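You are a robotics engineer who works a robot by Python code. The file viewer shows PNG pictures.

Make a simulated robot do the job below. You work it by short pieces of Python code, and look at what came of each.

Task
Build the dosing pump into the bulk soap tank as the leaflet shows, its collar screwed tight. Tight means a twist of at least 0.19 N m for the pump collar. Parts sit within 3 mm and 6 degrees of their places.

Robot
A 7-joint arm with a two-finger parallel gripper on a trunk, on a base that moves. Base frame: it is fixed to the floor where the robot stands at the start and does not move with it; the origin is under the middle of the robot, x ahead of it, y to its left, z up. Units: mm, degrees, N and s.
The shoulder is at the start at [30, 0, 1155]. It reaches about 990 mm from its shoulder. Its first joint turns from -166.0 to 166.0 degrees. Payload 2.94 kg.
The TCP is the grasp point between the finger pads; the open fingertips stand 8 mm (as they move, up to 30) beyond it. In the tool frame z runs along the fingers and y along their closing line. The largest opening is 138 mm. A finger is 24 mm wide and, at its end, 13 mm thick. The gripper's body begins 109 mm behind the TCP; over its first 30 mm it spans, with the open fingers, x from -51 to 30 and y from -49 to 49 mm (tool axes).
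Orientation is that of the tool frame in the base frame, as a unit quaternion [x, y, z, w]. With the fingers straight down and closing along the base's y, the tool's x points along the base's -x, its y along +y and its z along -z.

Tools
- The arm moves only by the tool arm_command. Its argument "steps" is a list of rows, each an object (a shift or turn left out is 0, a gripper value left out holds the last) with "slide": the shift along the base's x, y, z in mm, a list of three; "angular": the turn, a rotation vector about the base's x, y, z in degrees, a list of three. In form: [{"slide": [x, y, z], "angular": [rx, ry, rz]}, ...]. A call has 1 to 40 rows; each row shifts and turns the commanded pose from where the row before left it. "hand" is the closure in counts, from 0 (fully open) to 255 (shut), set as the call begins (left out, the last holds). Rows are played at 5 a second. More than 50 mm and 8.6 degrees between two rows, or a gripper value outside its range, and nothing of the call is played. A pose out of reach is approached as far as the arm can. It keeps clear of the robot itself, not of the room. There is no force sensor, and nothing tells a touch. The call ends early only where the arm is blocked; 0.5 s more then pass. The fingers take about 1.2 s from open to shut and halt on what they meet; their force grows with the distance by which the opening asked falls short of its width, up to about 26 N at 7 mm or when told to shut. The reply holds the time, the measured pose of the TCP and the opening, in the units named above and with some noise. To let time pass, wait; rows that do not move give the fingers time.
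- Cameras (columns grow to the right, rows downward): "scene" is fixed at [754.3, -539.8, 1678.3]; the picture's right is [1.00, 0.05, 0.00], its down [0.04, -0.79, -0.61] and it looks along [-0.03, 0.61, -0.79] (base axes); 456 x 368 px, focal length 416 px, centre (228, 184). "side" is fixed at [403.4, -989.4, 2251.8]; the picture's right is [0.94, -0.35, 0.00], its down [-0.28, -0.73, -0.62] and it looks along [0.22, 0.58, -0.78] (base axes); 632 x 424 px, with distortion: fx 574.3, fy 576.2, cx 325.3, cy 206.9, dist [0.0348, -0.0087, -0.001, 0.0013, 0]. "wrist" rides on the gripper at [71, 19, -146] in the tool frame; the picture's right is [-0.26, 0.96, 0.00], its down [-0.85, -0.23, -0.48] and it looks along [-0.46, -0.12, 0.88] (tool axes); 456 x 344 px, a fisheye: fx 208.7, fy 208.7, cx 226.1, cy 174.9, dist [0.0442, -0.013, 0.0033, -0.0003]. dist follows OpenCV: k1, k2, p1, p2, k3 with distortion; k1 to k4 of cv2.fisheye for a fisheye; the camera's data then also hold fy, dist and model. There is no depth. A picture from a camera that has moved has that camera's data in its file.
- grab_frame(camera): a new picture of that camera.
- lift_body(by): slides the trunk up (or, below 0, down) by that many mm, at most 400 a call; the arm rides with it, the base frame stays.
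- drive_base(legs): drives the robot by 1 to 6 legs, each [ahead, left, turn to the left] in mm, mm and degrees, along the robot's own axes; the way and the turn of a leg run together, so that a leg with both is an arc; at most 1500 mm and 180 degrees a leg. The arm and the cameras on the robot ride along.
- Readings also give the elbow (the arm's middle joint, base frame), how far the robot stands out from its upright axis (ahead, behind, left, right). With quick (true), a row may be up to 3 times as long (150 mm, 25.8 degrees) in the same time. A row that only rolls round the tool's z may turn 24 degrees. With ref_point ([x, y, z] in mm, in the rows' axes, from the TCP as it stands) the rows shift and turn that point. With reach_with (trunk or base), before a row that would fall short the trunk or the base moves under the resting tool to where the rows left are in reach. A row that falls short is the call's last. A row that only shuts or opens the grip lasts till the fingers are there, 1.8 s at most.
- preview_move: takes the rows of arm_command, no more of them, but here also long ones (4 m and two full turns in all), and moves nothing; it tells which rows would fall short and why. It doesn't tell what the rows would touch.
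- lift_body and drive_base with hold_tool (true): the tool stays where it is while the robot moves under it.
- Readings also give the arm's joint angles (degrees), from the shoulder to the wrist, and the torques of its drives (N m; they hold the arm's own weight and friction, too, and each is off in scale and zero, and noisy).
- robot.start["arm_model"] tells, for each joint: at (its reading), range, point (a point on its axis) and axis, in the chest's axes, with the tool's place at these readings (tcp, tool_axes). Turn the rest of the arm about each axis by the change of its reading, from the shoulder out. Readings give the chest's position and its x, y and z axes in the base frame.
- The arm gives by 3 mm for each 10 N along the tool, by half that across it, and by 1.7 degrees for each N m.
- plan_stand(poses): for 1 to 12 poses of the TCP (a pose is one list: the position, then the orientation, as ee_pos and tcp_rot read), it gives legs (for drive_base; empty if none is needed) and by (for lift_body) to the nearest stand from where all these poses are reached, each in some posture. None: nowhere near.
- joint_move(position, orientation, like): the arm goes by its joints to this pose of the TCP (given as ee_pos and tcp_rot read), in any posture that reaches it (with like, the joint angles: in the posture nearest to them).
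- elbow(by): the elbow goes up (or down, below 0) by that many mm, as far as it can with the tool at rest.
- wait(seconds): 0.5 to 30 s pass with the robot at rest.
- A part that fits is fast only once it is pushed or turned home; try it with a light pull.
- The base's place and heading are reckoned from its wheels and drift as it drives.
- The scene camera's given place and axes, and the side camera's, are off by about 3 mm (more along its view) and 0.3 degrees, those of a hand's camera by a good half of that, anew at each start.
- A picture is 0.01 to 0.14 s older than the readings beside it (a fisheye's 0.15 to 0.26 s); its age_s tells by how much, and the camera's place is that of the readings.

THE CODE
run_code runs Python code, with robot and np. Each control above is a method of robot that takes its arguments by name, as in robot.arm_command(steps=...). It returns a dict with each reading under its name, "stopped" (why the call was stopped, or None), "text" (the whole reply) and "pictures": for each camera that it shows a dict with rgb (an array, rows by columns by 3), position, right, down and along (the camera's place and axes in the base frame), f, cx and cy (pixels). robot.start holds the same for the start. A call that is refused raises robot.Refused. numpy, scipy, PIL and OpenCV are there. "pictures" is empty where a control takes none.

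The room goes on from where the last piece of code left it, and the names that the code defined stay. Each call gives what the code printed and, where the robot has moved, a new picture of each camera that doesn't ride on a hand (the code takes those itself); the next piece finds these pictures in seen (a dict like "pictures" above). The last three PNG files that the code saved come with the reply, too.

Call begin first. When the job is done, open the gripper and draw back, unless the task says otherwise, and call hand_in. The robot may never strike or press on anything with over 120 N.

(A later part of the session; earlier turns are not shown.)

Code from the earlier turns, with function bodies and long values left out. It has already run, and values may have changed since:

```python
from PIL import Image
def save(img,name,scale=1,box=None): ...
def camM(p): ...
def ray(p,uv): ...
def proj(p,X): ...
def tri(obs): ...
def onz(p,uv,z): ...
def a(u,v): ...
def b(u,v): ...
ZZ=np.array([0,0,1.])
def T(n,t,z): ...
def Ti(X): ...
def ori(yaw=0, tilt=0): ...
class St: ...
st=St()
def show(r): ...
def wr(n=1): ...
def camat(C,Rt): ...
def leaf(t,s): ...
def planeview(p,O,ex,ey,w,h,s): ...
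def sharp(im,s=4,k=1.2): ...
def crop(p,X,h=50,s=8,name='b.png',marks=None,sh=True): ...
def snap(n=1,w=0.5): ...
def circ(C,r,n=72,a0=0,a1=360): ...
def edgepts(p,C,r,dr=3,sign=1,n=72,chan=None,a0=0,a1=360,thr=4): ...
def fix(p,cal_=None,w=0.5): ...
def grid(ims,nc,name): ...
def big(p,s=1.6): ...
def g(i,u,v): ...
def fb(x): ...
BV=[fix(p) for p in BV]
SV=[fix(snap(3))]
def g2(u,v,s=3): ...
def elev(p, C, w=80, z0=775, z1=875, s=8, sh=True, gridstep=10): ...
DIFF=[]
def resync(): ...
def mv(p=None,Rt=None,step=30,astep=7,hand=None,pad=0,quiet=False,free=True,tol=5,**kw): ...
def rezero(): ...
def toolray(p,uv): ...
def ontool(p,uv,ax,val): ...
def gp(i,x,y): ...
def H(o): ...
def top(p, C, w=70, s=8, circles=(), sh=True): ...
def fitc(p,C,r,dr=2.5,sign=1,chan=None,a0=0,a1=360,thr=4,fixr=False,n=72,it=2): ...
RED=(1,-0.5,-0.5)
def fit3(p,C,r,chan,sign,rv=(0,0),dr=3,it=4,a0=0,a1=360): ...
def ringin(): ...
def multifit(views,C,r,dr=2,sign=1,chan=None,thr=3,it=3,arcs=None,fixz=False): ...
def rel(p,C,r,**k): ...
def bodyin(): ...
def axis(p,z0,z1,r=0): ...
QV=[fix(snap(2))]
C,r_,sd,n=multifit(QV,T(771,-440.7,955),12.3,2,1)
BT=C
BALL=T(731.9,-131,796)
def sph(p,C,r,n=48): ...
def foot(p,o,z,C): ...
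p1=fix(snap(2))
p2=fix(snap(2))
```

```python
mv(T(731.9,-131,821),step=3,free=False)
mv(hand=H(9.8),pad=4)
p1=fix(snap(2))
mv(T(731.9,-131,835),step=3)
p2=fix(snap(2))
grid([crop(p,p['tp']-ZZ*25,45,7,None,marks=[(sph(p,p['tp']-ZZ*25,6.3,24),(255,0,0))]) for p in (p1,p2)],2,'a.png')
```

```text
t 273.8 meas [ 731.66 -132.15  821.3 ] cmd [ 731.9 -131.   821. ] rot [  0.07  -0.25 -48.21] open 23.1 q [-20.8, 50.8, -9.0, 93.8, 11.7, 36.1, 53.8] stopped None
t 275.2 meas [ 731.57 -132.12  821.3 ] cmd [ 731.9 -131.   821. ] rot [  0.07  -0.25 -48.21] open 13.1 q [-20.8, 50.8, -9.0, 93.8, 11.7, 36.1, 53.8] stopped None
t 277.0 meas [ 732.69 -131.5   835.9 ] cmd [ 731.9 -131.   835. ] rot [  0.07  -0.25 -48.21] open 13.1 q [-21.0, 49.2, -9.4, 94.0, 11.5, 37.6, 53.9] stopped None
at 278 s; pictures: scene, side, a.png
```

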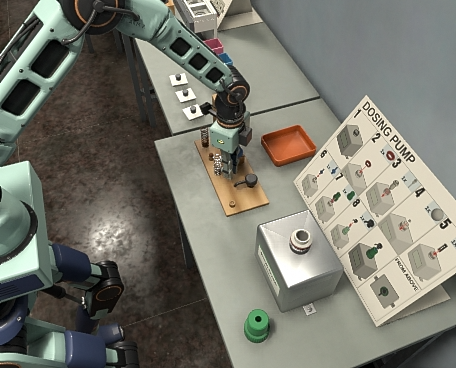

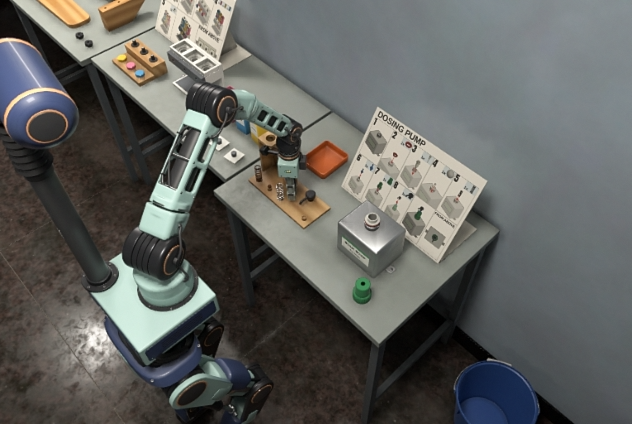

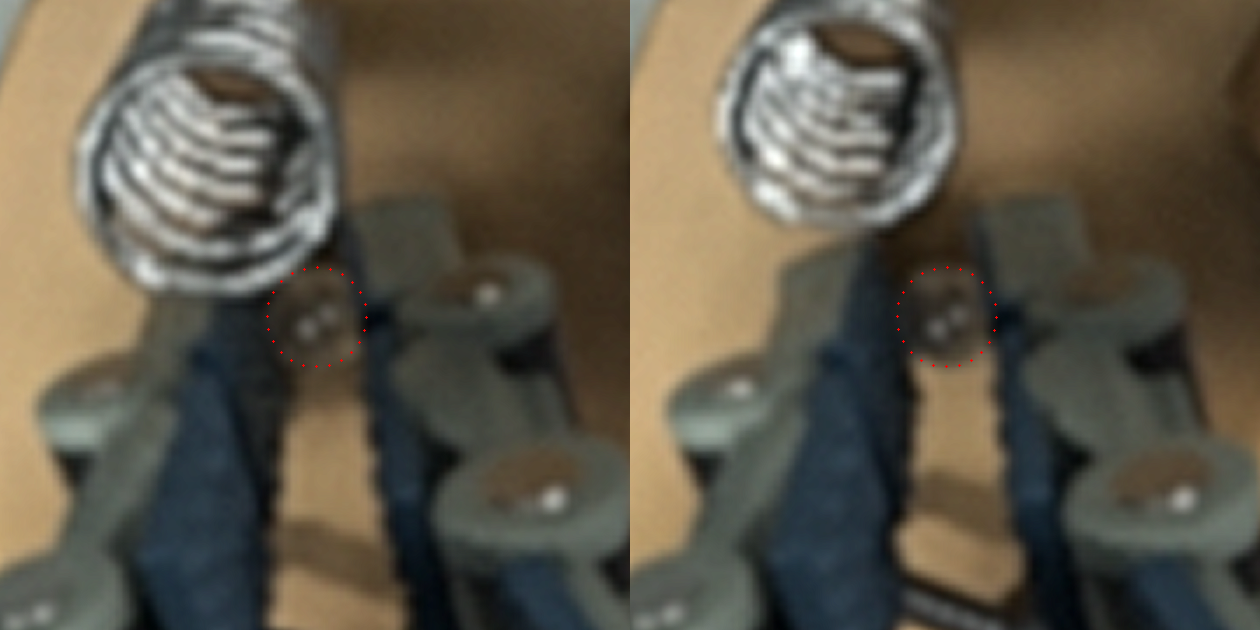

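```python
mv(T(731.9,-131,910),step=7)
mv(T(731.9,-150,1010),step=8)
mv(T(771.3,-441,1010),ori(0),step=10)
p1=fix(snap(2))
BT=T(771.5,-441,952)
d=rel(p1,BT,12.2,dr=2,a0=110,a1=230,fixr=True)
mv(T(771.3,-441,984),step=4)
p2=fix(snap(2))
grid([crop(p,p['tp']-ZZ*25,45,7,None,marks=[(sph(p,p['tp']-ZZ*25,6.3,24),(255,0,0)),(circ(np.r_[p['tp'][:2],952],12.2),(255,255,0))]) for p in (p1,p2)],2,'a.png')
```

```text
t 280.2 meas [ 732.22 -131.85  909.4 ] cmd [ 731.9 -131.   910. ] rot [  0.07  -0.25 -48.21] open 13.1 q [-22.1, 41.2, -11.0, 94.3, 10.0, 45.3, 55.0] stopped None
t 283.4 meas [ 732.96 -149.95 1010.  ] cmd [ 731.9 -150.  1010. ] rot [  0.07  -0.25 -48.21] open 13.1 q [-21.5, 31.6, -12.8, 91.8, 7.8, 57.2, 54.6] stopped None
t 289.8 meas [ 771.35 -439.77 1009.7 ] cmd [ 771.3 -441.  1010. ] rot [ 0.13  0.09 -0.31] open 13.1 q [14.9, 39.8, -4.8, 77.0, 3.6, 63.3, -19.9] stopped None
  rel [  0.71  -0.79 -57.9 ] abs [ 772.07 -441.08  952.  ] r 12.2 sd 0.18 72 open 13.1
t 291.9 meas [ 773.   -441.01  984.3 ] cmd [ 771.3 -441.   984. ] rot [ 0.13  0.09 -0.31] open 13.1 q [14.9, 41.8, -4.7, 78.1, 3.7, 60.3, -19.9] stopped None
at 292 s; pictures: scene, side, a.png
```

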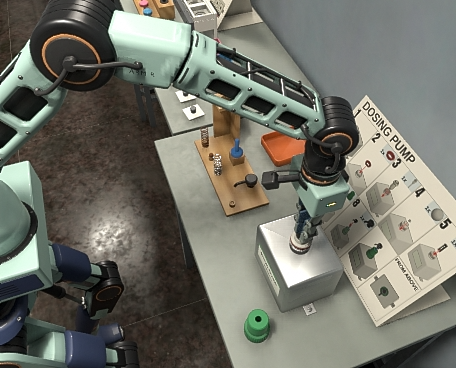

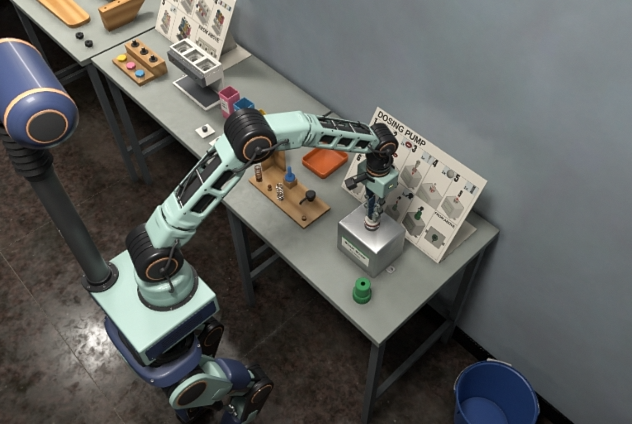

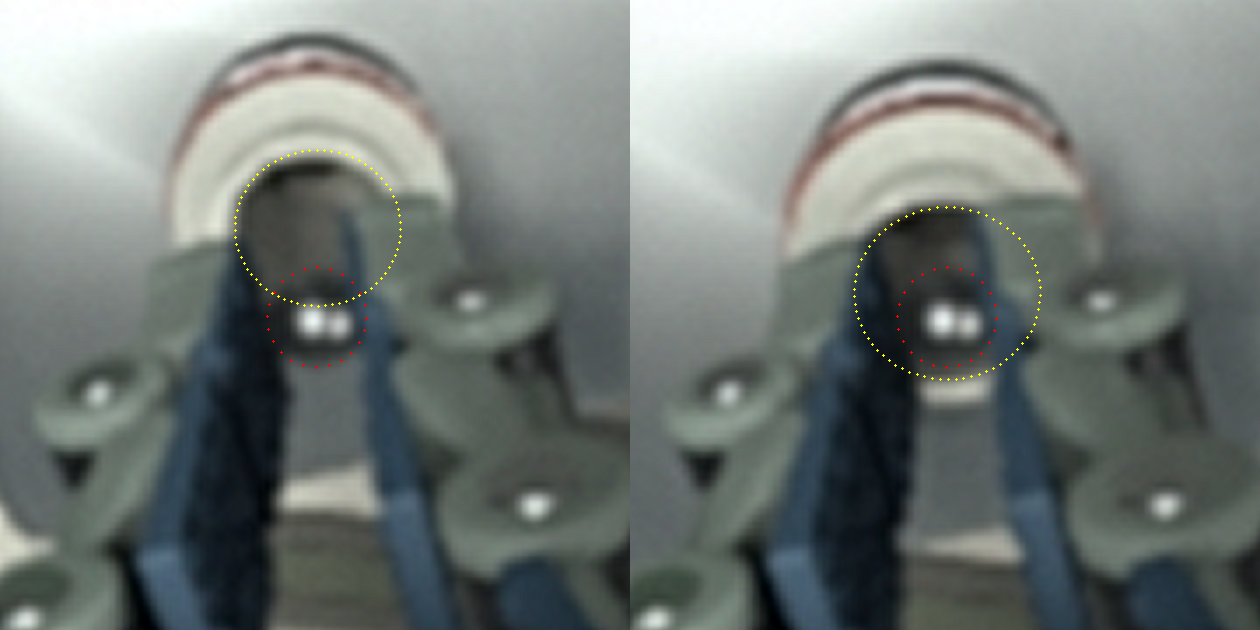

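```python
mv(hand=H(17.5),pad=6)
mv(T(771.3,-441,1005),step=6)
mv(T(841,-460,1000),step=12,hand=H(60))
p1=fix(snap(4))
grid([crop(QV[3],BT,25,12,None),crop(p1,BT,25,12,None)],2,'a.png')
```

```text
t 294.2 meas [ 773.06 -441.14  984.6 ] cmd [ 771.3 -441.   984. ] rot [ 0.2  -0.16  0.16] open 17.1 q [15.0, 41.7, -4.6, 78.1, 3.6, 60.3, -20.3] stopped None
t 295.4 meas [ 773.86 -439.74 1003.9 ] cmd [ 771.3 -441.  1005. ] rot [ 0.2  -0.16  0.16] open 17.1 q [15.0, 40.3, -4.6, 77.0, 3.5, 62.7, -20.2] stopped None
t 297.2 meas [ 843.   -457.96  999.4 ] cmd [ 841. -460. 1000.] rot [0.25 0.07 0.27] open 59.7 q [15.6, 54.3, -4.3, 51.9, 3.7, 73.9, -19.3] stopped None
at 298 s; pictures: scene, side, a.png
```

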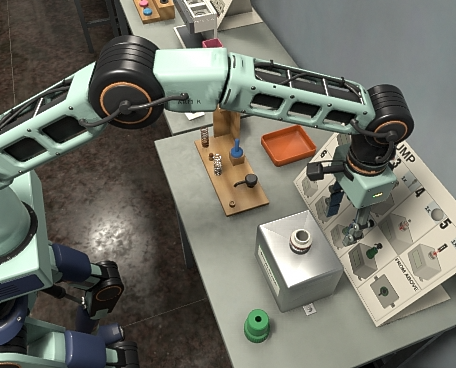

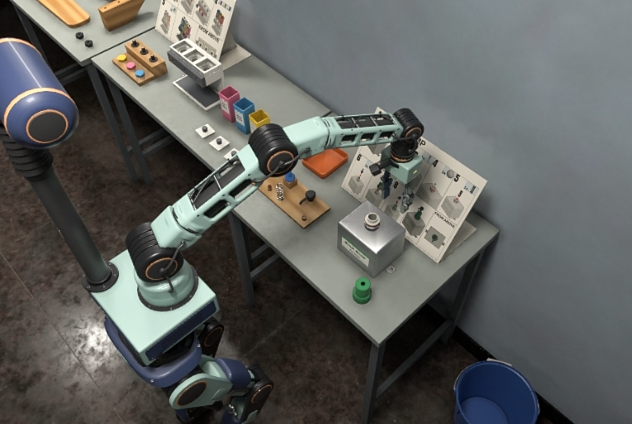

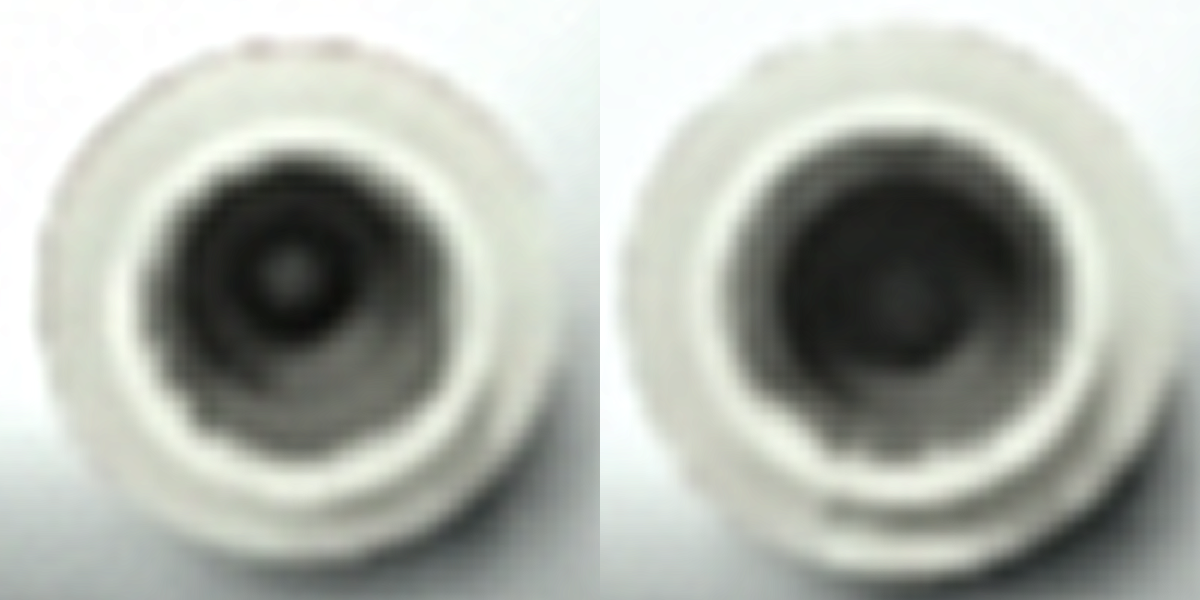

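```python
def gain(im,lo,hi): return np.clip((im.astype(float)-lo)/(hi-lo)*255,0,255).astype(np.uint8)
mv(T(830,-460,1010),step=12); p3=fix(snap(6))
grid([gain(crop(p,BT,15,15,None,sh=False),15,110) for p in (QV[3],p3,p1)],3,'a.png')
save(robot.grab_frame(camera='scene')['pictures']['scene']['rgb'],'b.png',5,(180,130,380,350))
```

```text
t 298.4 meas [ 831.08 -459.24 1009.7 ] cmd [ 830. -460. 1010.] rot [-0.02 -0.11  0.16] open 59.7 q [15.7, 51.4, -4.3, 55.6, 3.6, 72.9, -19.7] stopped None
at 299 s; pictures: scene, side, a.png, b.png
```

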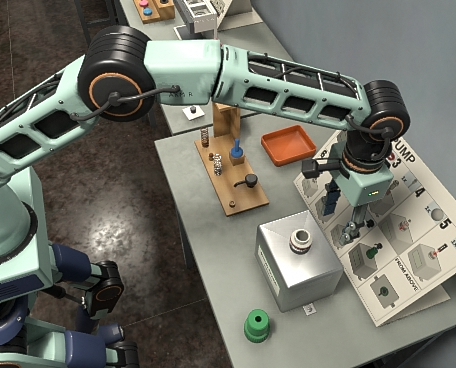

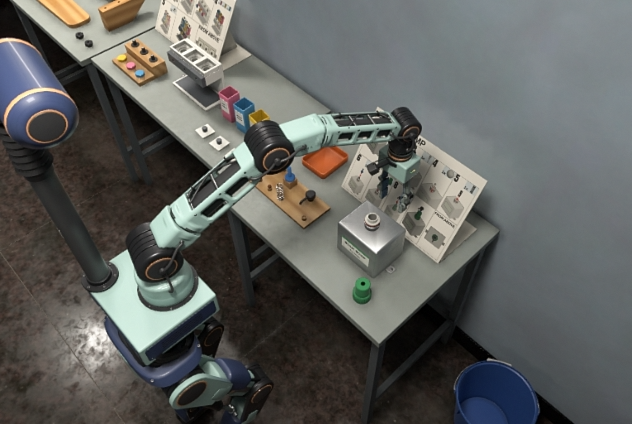

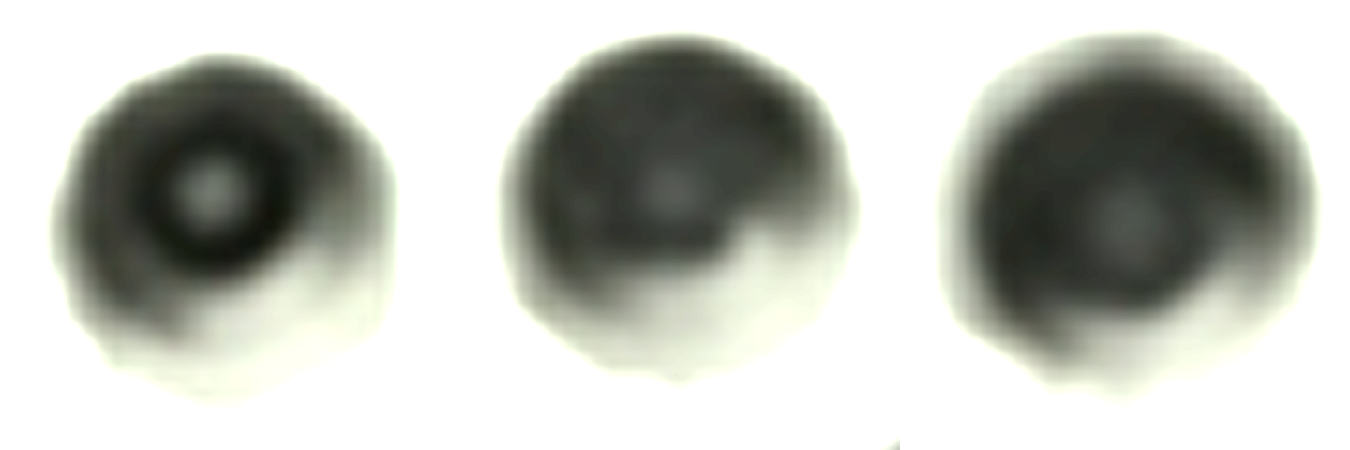

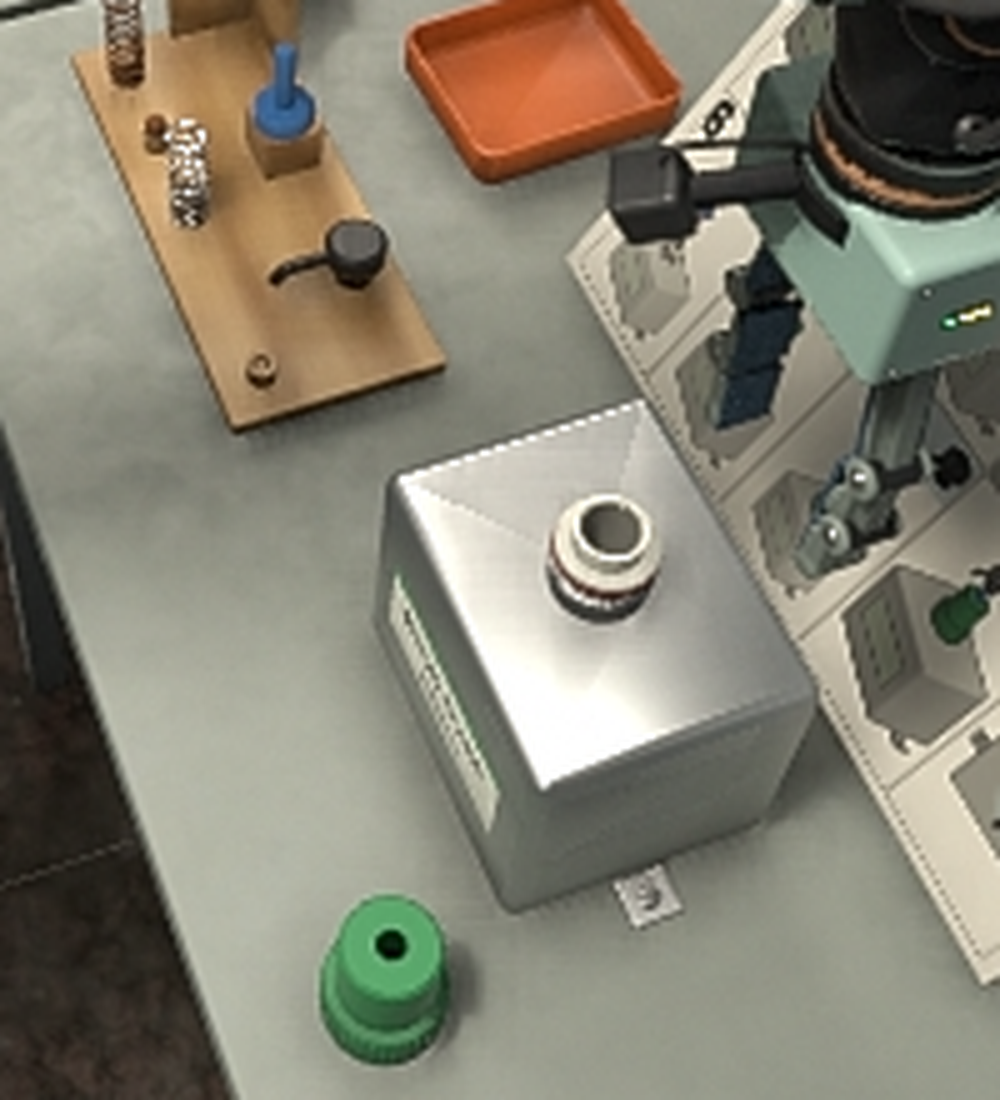

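```python
SP=T(705,-101.5,855)
mv(T(760,-300,1010),ori(0),hand=H(45))
mv(T(705,-110,990))
KV=[]
for (n,t,z,yaw) in [(705,-101.5,910,0),(705,-101.5,910,50),(705,-101.5,910,-50),(776,-120,920,0)]:
    mv(T(n,t,z),ori(yaw),astep=8.5,step=15); KV.append(fix(snap(2)))
grid([top(q,SP,40,9,(10.3,)) for q in KV],4,'a.png')
grid([elev(q,SP,40,780,870,8) for q in (SV[0],SV[1],BV[0],BV[7])],4,'b.png')
```

```text
t 300.5 meas [ 760.84 -297.81 1010.3 ] cmd [ 760. -300. 1010.] rot [-0.13 -0.09  0.16] open 45.0 q [1.3, 34.0, -3.5, 87.2, 2.2, 58.7, -5.5] stopped None
t 302.3 meas [ 704.89 -108.86  988.5 ] cmd [ 705. -110.  990.] rot [-0.11  0.02  0.04] open 45.0 q [-19.5, 31.1, -2.7, 96.3, 1.6, 52.6, 16.0] stopped None
t 303.9 meas [ 706.8  -100.45  910.1 ] cmd [ 705.  -101.5  910. ] rot [ 0.11 -0.02  0.16] open 45.0 q [-19.8, 39.0, -2.2, 97.9, 2.1, 43.1, 16.5] stopped None
t 305.9 meas [705.99 -99.02 910.  ] cmd [ 705.  -101.5  910. ] rot [-0.02 -0.12 50.37] open 45.0 q [-10.7, 39.3, 10.0, 98.0, -9.3, 43.5, -25.0] stopped None
t 309.3 meas [705.1  -99.84 910.7 ] cmd [ 705.  -101.5  910. ] rot [  0.14   0.09 -50.09] open 45.0 q [-28.6, 39.6, -14.0, 98.2, 13.0, 43.8, 58.2] stopped None
t 311.4 meas [ 776.79 -117.17  920.5 ] cmd [ 776. -120.  920.] rot [ 0.07 -0.25  0.16] open 45.0 q [-15.6, 45.9, -2.0, 82.3, 2.0, 51.6, 12.8] stopped None
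at 312 s; pictures: scene, side, a.png, b.png
```

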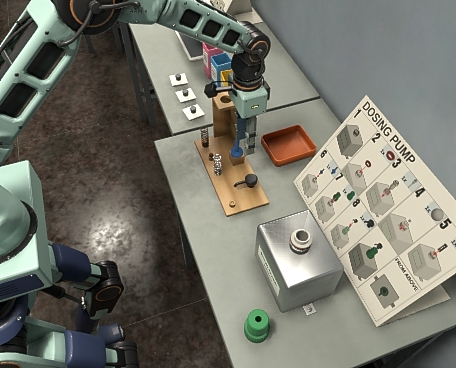

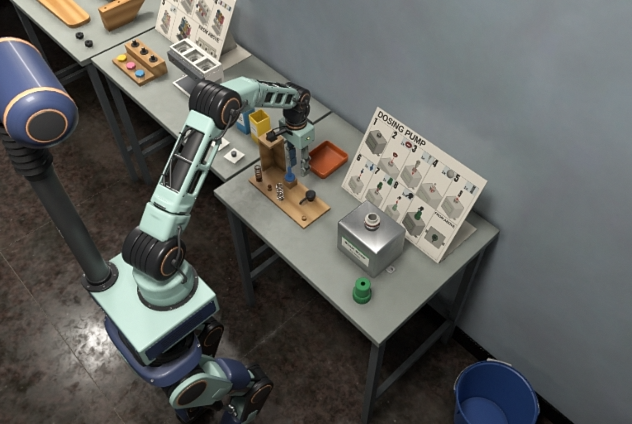

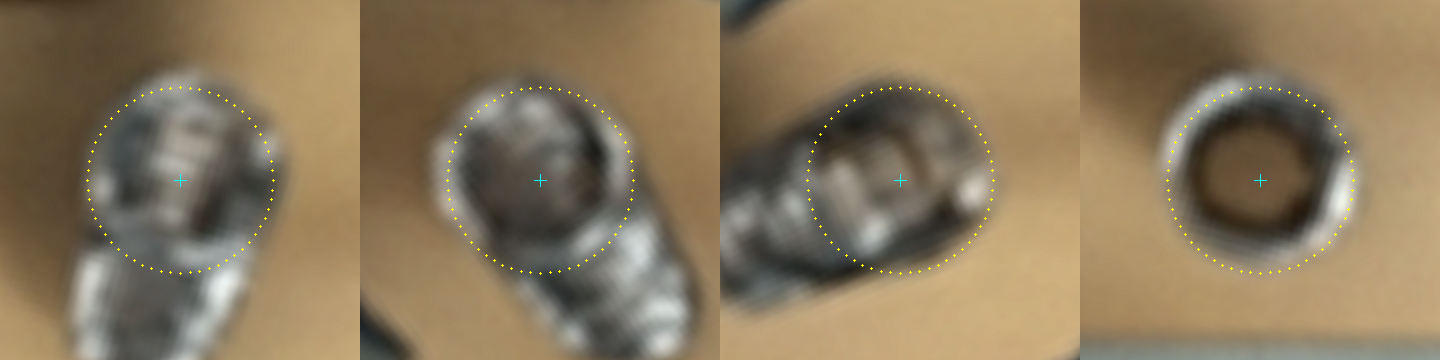

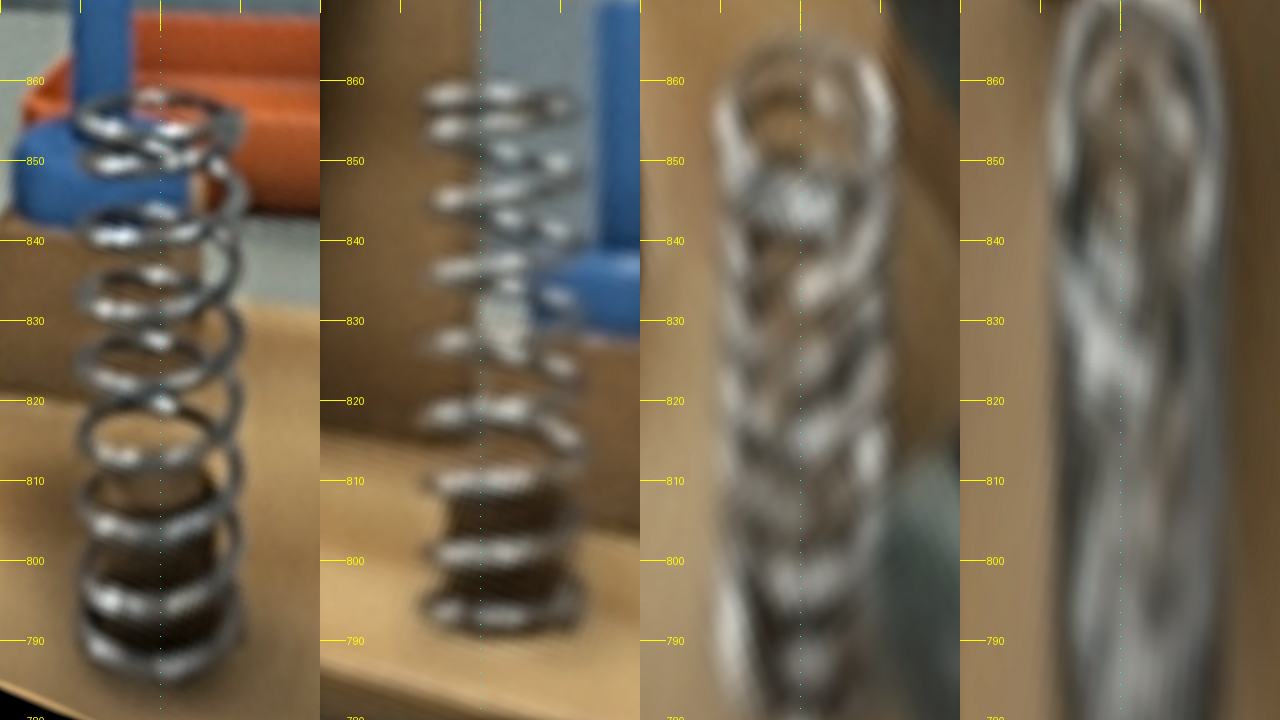

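```python
DIFF[:]=DIFF[-6:]; rezero()
mv(T(706.2,-101.2,915),ori(0),hand=H(34),step=15)
mv(T(706.2,-101.2,893),step=6)
p1=fix(snap(2))
mv(T(706.2,-101.2,875),step=4)
p2=fix(snap(2))
grid([top(q,np.r_[q['tp'][:2],856],50,10,(10.5,)) for q in (p1,p2)],2,'a.png')
```

```text
rezero 6 [0.74 1.89 0.02] [ 0.02 -0.07  0.13] sd [0.62 0.67 0.72 0.11 0.1  0.14]
t 313.4 meas [ 707.53 -100.53  913.5 ] cmd [ 706.2 -101.2  915. ] rot [-0.09  0.14 -0.07] open 33.8 q [-19.7, 38.7, -2.1, 97.5, 1.7, 44.0, 16.8] stopped None
t 314.6 meas [ 707.19 -101.59  894.2 ] cmd [ 706.2 -101.2  893. ] rot [-0.09  0.14 -0.07] open 33.8 q [-19.7, 40.8, -2.0, 97.8, 1.8, 41.7, 16.8] stopped None
t 316.5 meas [ 706.75 -100.31  876.1 ] cmd [ 706.2 -101.2  875. ] rot [ 0.05  0.22 -0.07] open 33.8 q [-19.6, 42.9, -1.9, 97.8, 1.9, 39.6, 16.7] stopped None
at 317 s; pictures: scene, side, a.png
```

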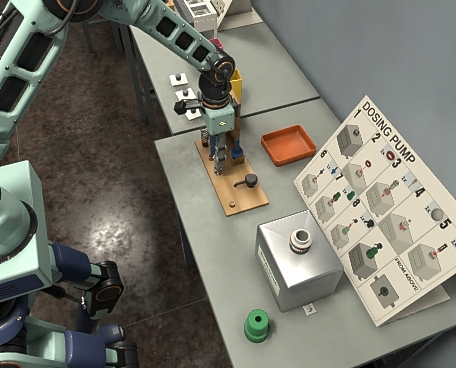

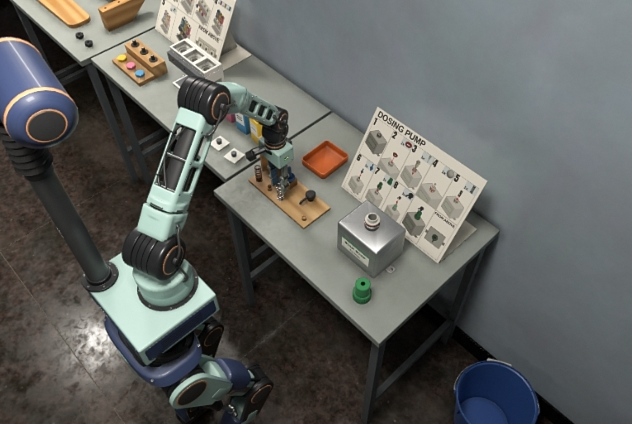

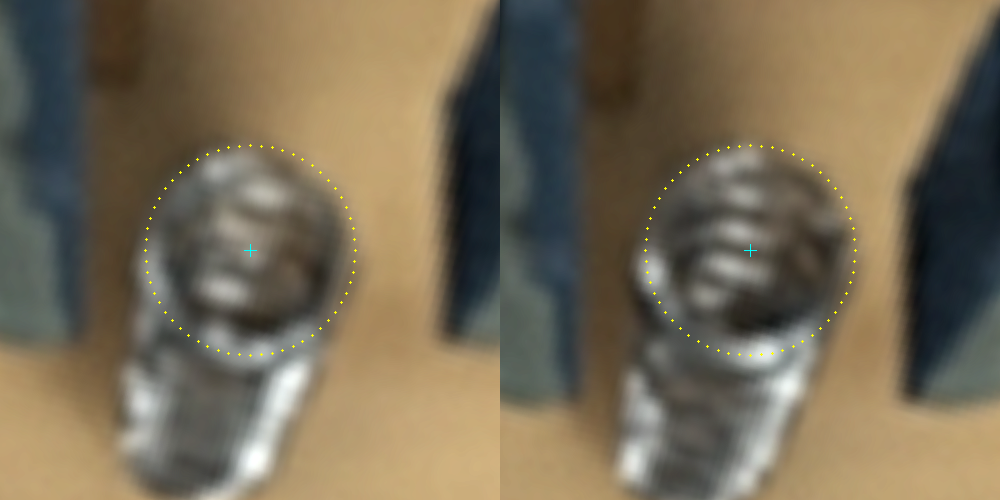

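```python
mv(hand=H(18.3),pad=4)
p1=fix(snap(2))
mv(st.p+ZZ*30,step=4)
p2=fix(snap(2))
def sprmarks(p): return [(circ(p['tp']-ZZ*19,10.5),(255,255,0)),(circ(p['tp']-ZZ*84,10.5),(255,0,0))]
grid([crop(p,p['tp']-ZZ*45,35,9,None,marks=sprmarks(p)) for p in (p1,p2)],2,'a.png')
```

```text
t 318.3 meas [ 706.75 -100.31  876.3 ] cmd [ 706.2 -101.2  875. ] rot [-0.09  0.14 -0.07] open 21.8 q [-19.6, 42.8, -1.9, 97.8, 1.9, 39.6, 16.7] stopped None
t 320.9 meas [707.43 -99.73 905.4 ] cmd [ 706.2 -101.2  905. ] rot [-0.09  0.14 -0.07] open 21.8 q [-19.6, 39.6, -2.1, 97.7, 1.8, 42.9, 16.8] stopped None
at 321 s; pictures: scene, side, a.png
```

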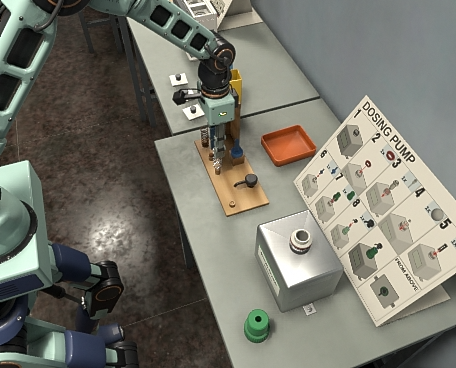

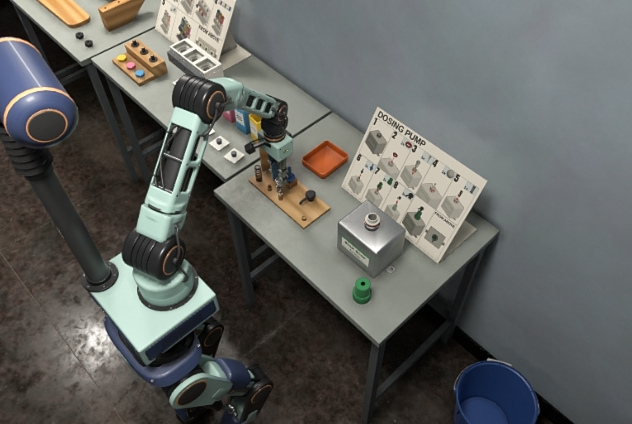

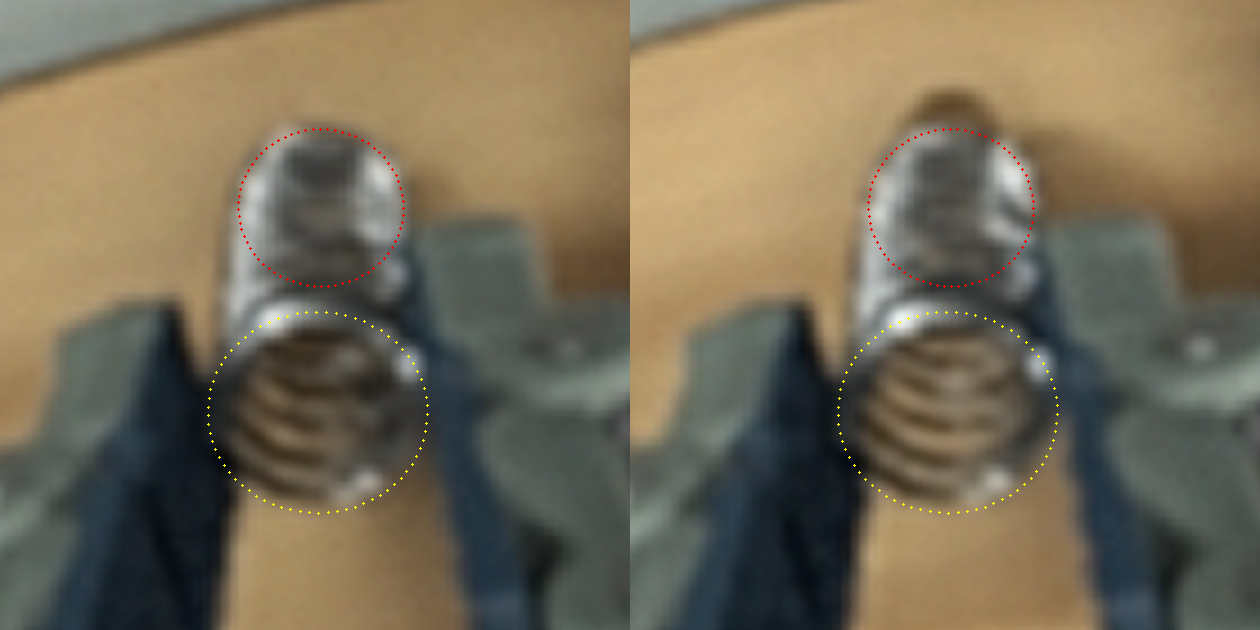

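```python
mv(T(706.2,-101.2,1065),step=9)
mv(T(771.5,-441,1065),step=11)
mv(T(771.5,-441,1052),step=4)
p1=fix(snap(2))
d=rel(p1,BT,12.2,dr=2,a0=120,a1=210,fixr=True)
rel(p1,BT-ZZ*11.3,22,dr=2,sign=1,chan=RED,a0=110,a1=220,fixr=True)
crop(p1,p1['tp']-ZZ*75,35,12,'a.png',marks=sprmarks(p1)+[(circ(np.r_[p1['tp'][:2],952],12.2),(0,255,255)),(circ(np.r_[p1['tp'][:2],940.7],22),(0,255,255))]);
```

```text
t 325.4 meas [ 707.58 -100.66 1064.8 ] cmd [ 706.2 -101.2 1065. ] rot [-0.09  0.14 -0.07] open 21.8 q [-19.9, 26.3, -2.3, 90.2, 1.0, 63.7, 17.4] stopped None
t 332.2 meas [ 772.4  -440.65 1065.  ] cmd [ 771.5 -441.  1065. ] rot [ 0.05  0.22 -0.07] open 21.8 q [13.2, 37.4, -7.5, 72.1, 4.6, 70.9, -20.7] stopped None
t 333.4 meas [ 773.56 -441.24 1053.6 ] cmd [ 771.5 -441.  1052. ] rot [-0.09  0.14 -0.07] open 21.8 q [13.2, 37.9, -7.4, 73.3, 4.7, 69.1, -20.7] stopped None
  rel [  -0.62    0.04 -100.75] abs [ 771.92 -441.19  952.  ] r 12.2 sd 0.08 72 open 21.8
  rel [   0.98   -0.63 -112.05] abs [ 773.51 -441.86  940.7 ] r 22.0 sd 0.27 49 open 21.8
a.png origin 190 103 scale 12
at 334 s; pictures: scene, side, a.png
```

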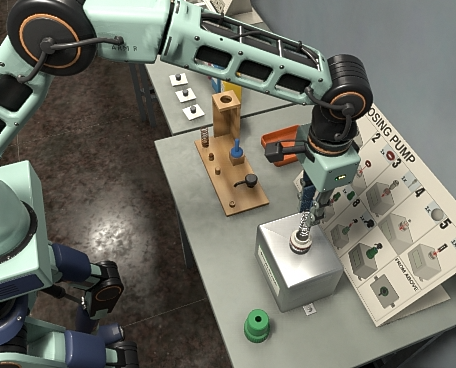

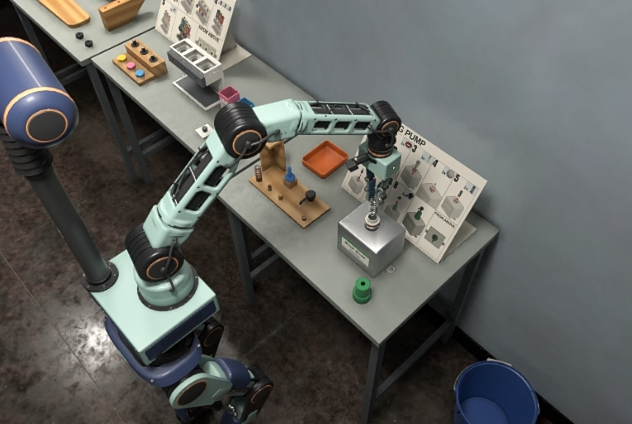

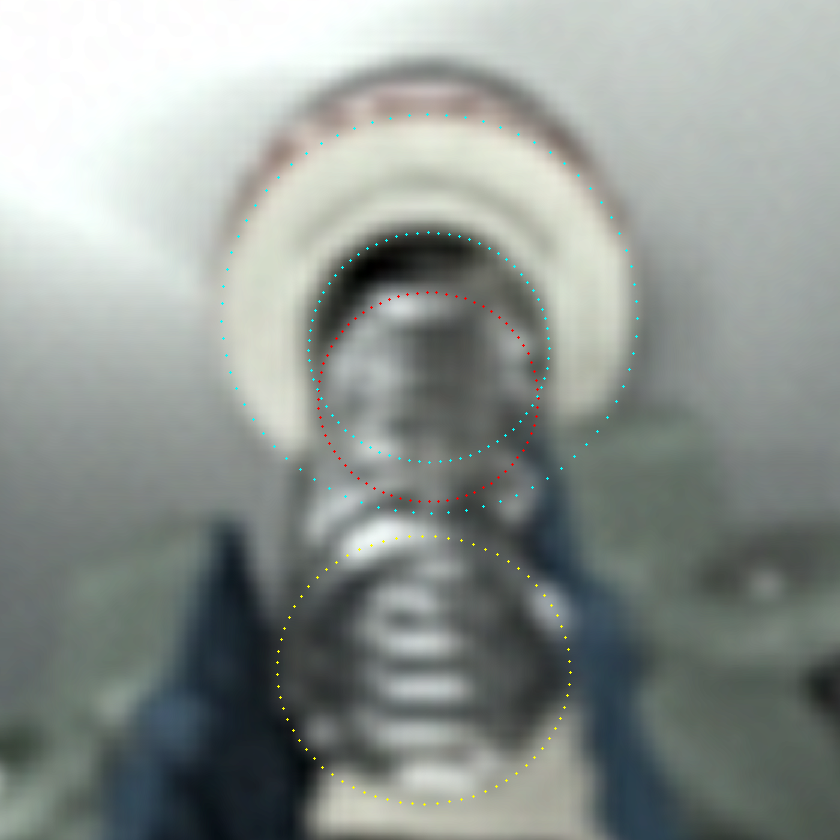

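```python
mv(T(771.3,-441,1030),step=3,free=False)
p1=fix(snap(2))
mv(T(771.3,-441,1005),step=4,free=False)
p2=fix(snap(2))
grid([crop(p,p['tp']-ZZ*50,35,9,None,marks=sprmarks(p)[:1]+[(circ(np.r_[p['tp'][:2],952],12.2),(0,255,255))]) for p in (p1,p2)],2,'a.png')
save(robot.grab_frame(camera='scene')['pictures']['scene']['rgb'],'b.png',12,(275,200,335,265))
```

```text
t 335.9 meas [ 771.86 -440.64 1031.  ] cmd [ 771.3 -441.  1030. ] rot [-0.09  0.14 -0.07] open 21.8 q [13.2, 39.2, -7.3, 75.0, 4.8, 66.3, -20.8] stopped None
t 338.2 meas [ 772.27 -441.46 1006.1 ] cmd [ 771.3 -441.  1005. ] rot [-0.09  0.14 -0.07] open 21.8 q [13.3, 40.6, -7.1, 76.8, 4.9, 63.0, -20.9] stopped None
at 339 s; pictures: scene, side, a.png, b.png
```

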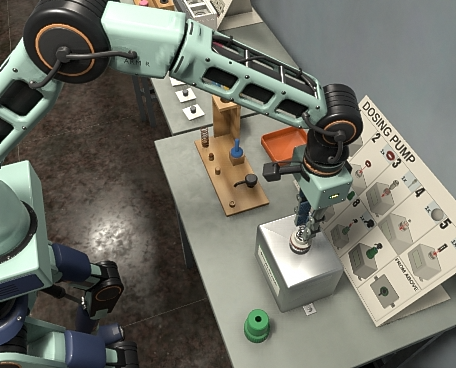

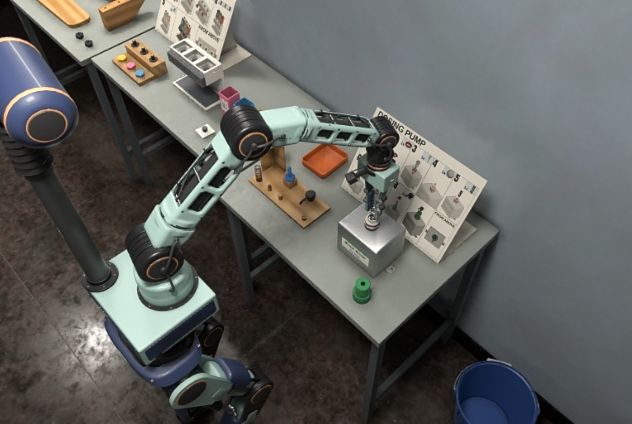

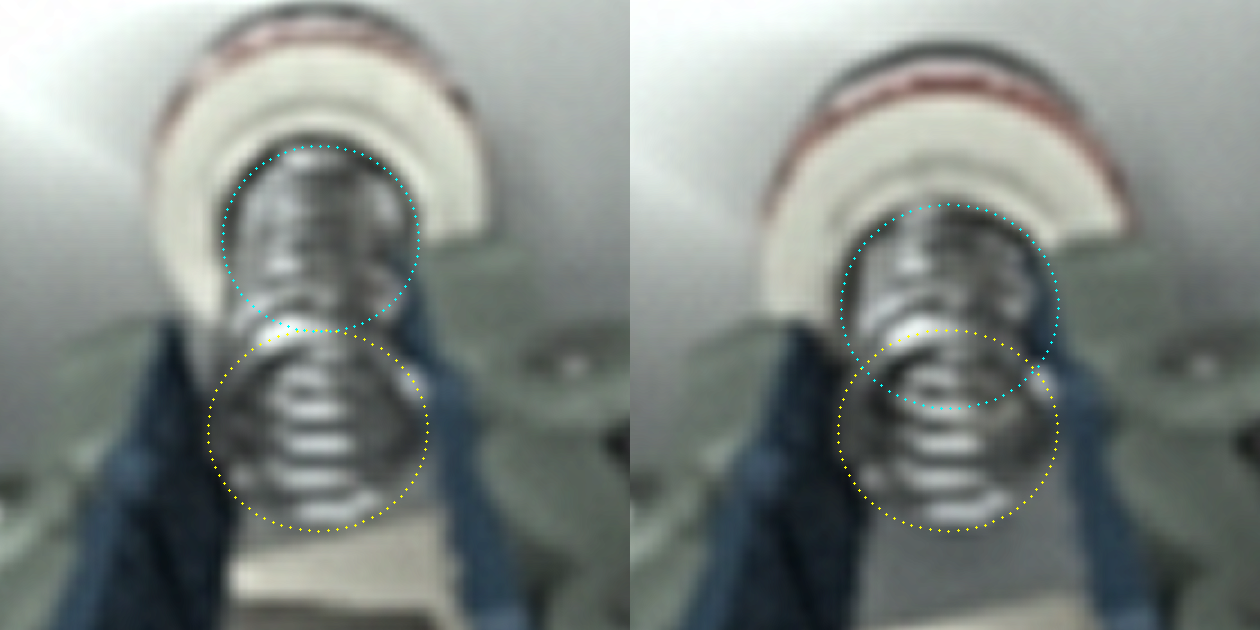

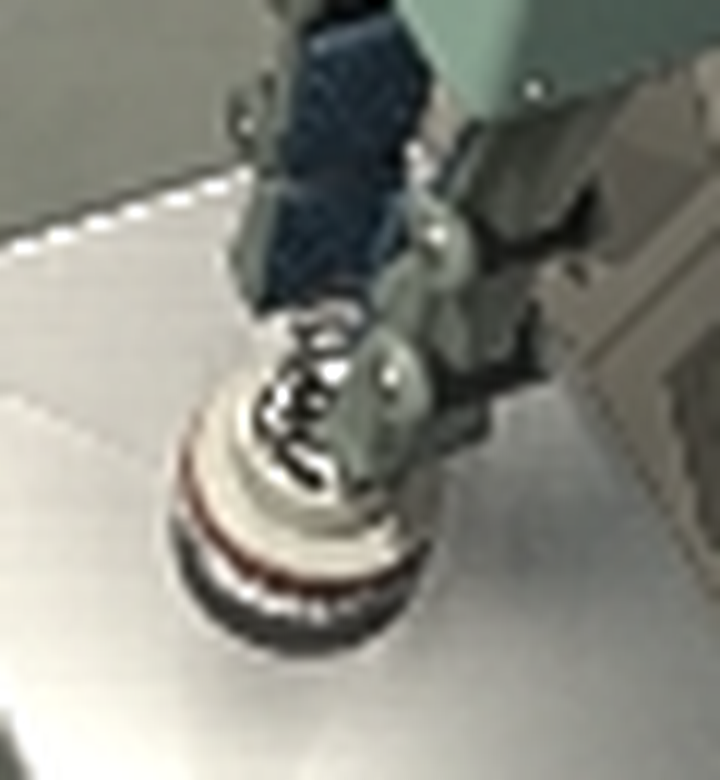

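```python
mv(T(771.2,-441.3,990),step=3,free=False)
p1=fix(snap(2))
mv(hand=H(40),pad=5,free=False)
p2=fix(snap(2))
mv(T(771.3,-441,1030),step=8,hand=H(80))
mv(T(700,-441,1010),step=15)
p3=fix(snap(3))
grid([crop(p,p['tp']-ZZ*30,35,9,None,marks=sprmarks(p)[:1]) for p in (p1,p2)],2,'a.png')
Image.fromarray(elev(p3,BT,70,905,1000,9)).save('c.png')
save(robot.grab_frame(camera='scene')['pictures']['scene']['rgb'],'b.png',12,(275,200,335,265))
```

```text
t 340.3 meas [ 772.71 -441.97  990.2 ] cmd [ 771.2 -441.3  990. ] rot [-0.09  0.14 -0.07] open 21.8 q [13.4, 41.5, -7.0, 77.8, 5.0, 61.1, -21.1] stopped None
t 342.3 meas [ 772.58 -442.02  990.5 ] cmd [ 771.2 -441.3  990. ] rot [-0.09  0.14 -0.07] open 39.6 q [13.4, 41.5, -7.0, 77.8, 5.0, 61.1, -21.1] stopped None
t 344.4 meas [ 771.36 -441.3  1031.1 ] cmd [ 771.3 -441.  1030. ] rot [-0.09  0.14 -0.07] open 79.2 q [13.3, 39.0, -7.1, 75.3, 4.7, 66.1, -20.8] stopped None
t 345.9 meas [ 699.22 -441.56 1011.4 ] cmd [ 700. -441. 1010.] rot [-0.11  0.02 -0.07] open 79.2 q [13.5, 30.0, -9.1, 94.2, 5.2, 56.2, -24.3] stopped None
at 346 s; pictures: scene, side, a.png, c.png, b.png
```

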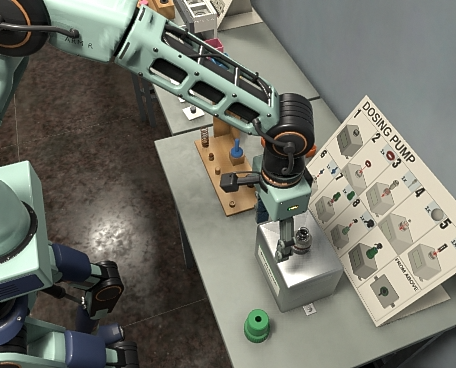

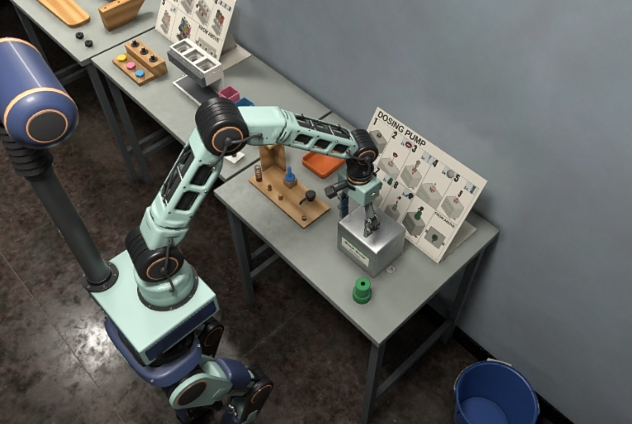

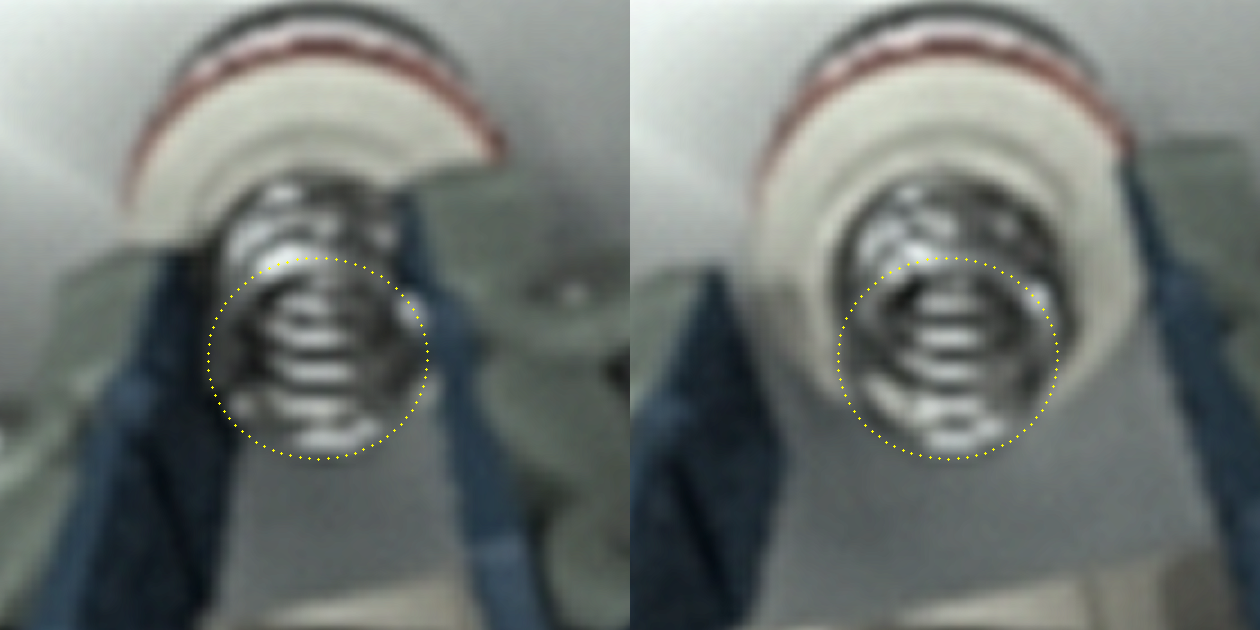

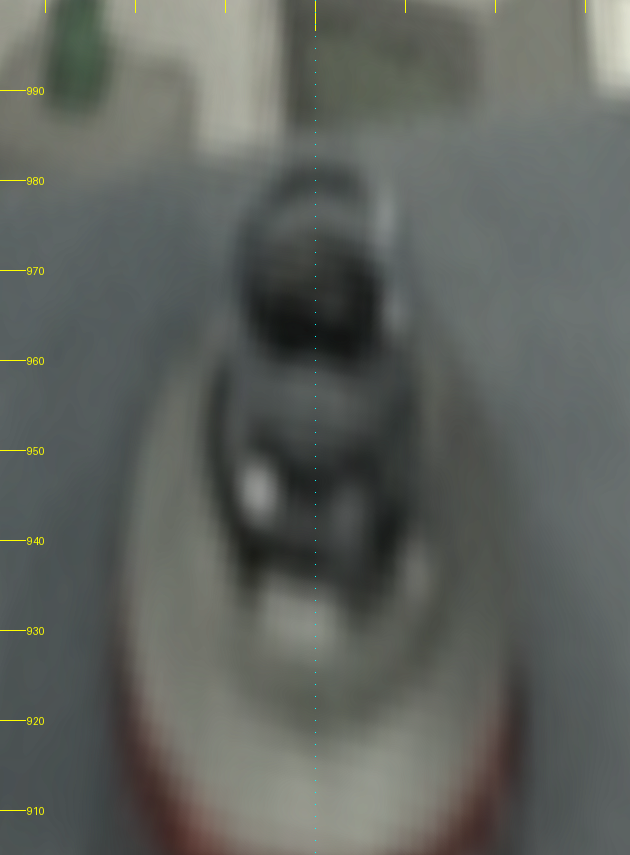

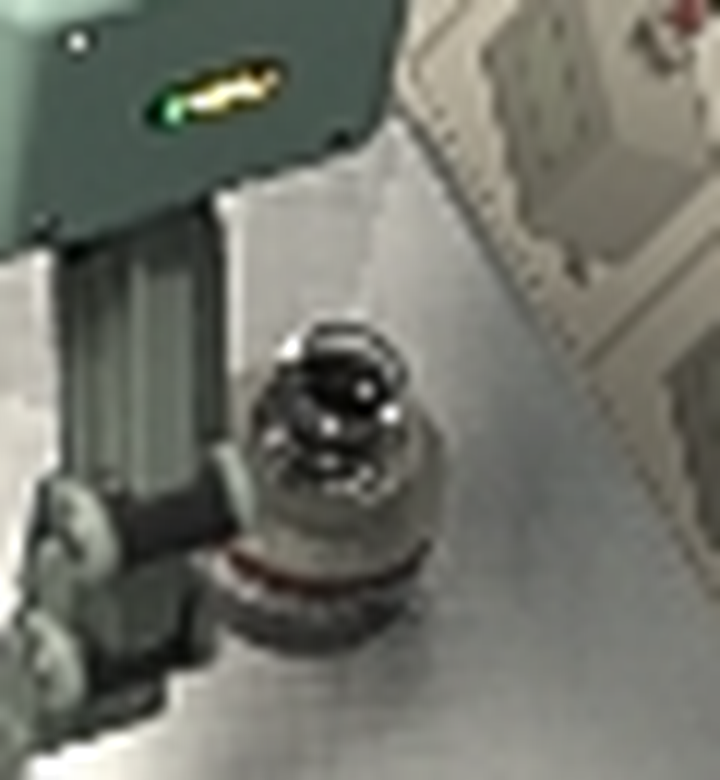

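```python
PI=T(771.5,-76,829)
mv(T(700,-400,1020),ori(0),hand=H(40))
mv(T(760,-110,1020))
KV=[]
for (n,t,z,yaw) in [(771.5,-90,930,0),(771.5,-90,930,60),(771.5,-100,930,-40),(835,-95,930,0)]:
    mv(T(n,t,z),ori(yaw),astep=8.5,step=15); KV.append(fix(snap(2)))
BLUE=(-1,0,1)
C,r_,sd,n=multifit(KV,PI,16,3,-1,BLUE,arcs=(-90,90)); print('disc near',Ti(C),r_,sd,n)
grid([top(q,PI,50,7,(16,5.6)) for q in KV],4,'a.png')
grid([elev(q,PI,50,780,880,7) for q in (SV[0],SV[1],BV[7],BV[1])],4,'b.png')
```

```text
t 347.2 meas [ 701.55 -400.67 1020.3 ] cmd [ 700. -400. 1020.] rot [-0.31  0.18 -0.07] open 39.7 q [9.3, 27.6, -8.6, 96.3, 4.4, 56.4, -19.3] stopped None
t 349.7 meas [ 759.98 -108.91 1020.4 ] cmd [ 760. -110. 1020.] rot [-0.4   0.32  0.04] open 39.7 q [-18.0, 36.6, -3.4, 80.9, 1.9, 62.9, 14.5] stopped None
t 351.5 meas [772.62 -89.93 930.4 ] cmd [771.5 -90.  930. ] rot [-0.29  0.29  0.04] open 39.7 q [-18.9, 45.8, -2.8, 80.3, 2.3, 54.2, 15.6] stopped None
t 354.1 meas [772.92 -88.97 931.  ] cmd [771.5 -90.  930. ] rot [ 0.02  0.12 59.82] open 39.7 q [-10.2, 46.3, 11.0, 80.2, -9.9, 54.6, -36.1] stopped None
t 357.3 meas [772.18 -98.97 930.3 ] cmd [ 771.5 -100.   930. ] rot [  0.14   0.09 -40.29] open 39.7 q [-23.6, 45.6, -11.6, 81.7, 10.4, 53.8, 49.5] stopped None
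t 359.4 meas [834.97 -95.42 930.9 ] cmd [835. -95. 930.] rot [ 0.27  0.18 -0.2 ] open 39.7 q [-16.1, 55.3, -2.4, 61.8, 2.5, 62.9, 13.8] stopped None
disc near [770.87 -76.44 819.7 ] 17.024231831658977 0.36681512733136645 [60, 60, 60, 60]
at 360 s; pictures: scene, side, a.png, b.png
```

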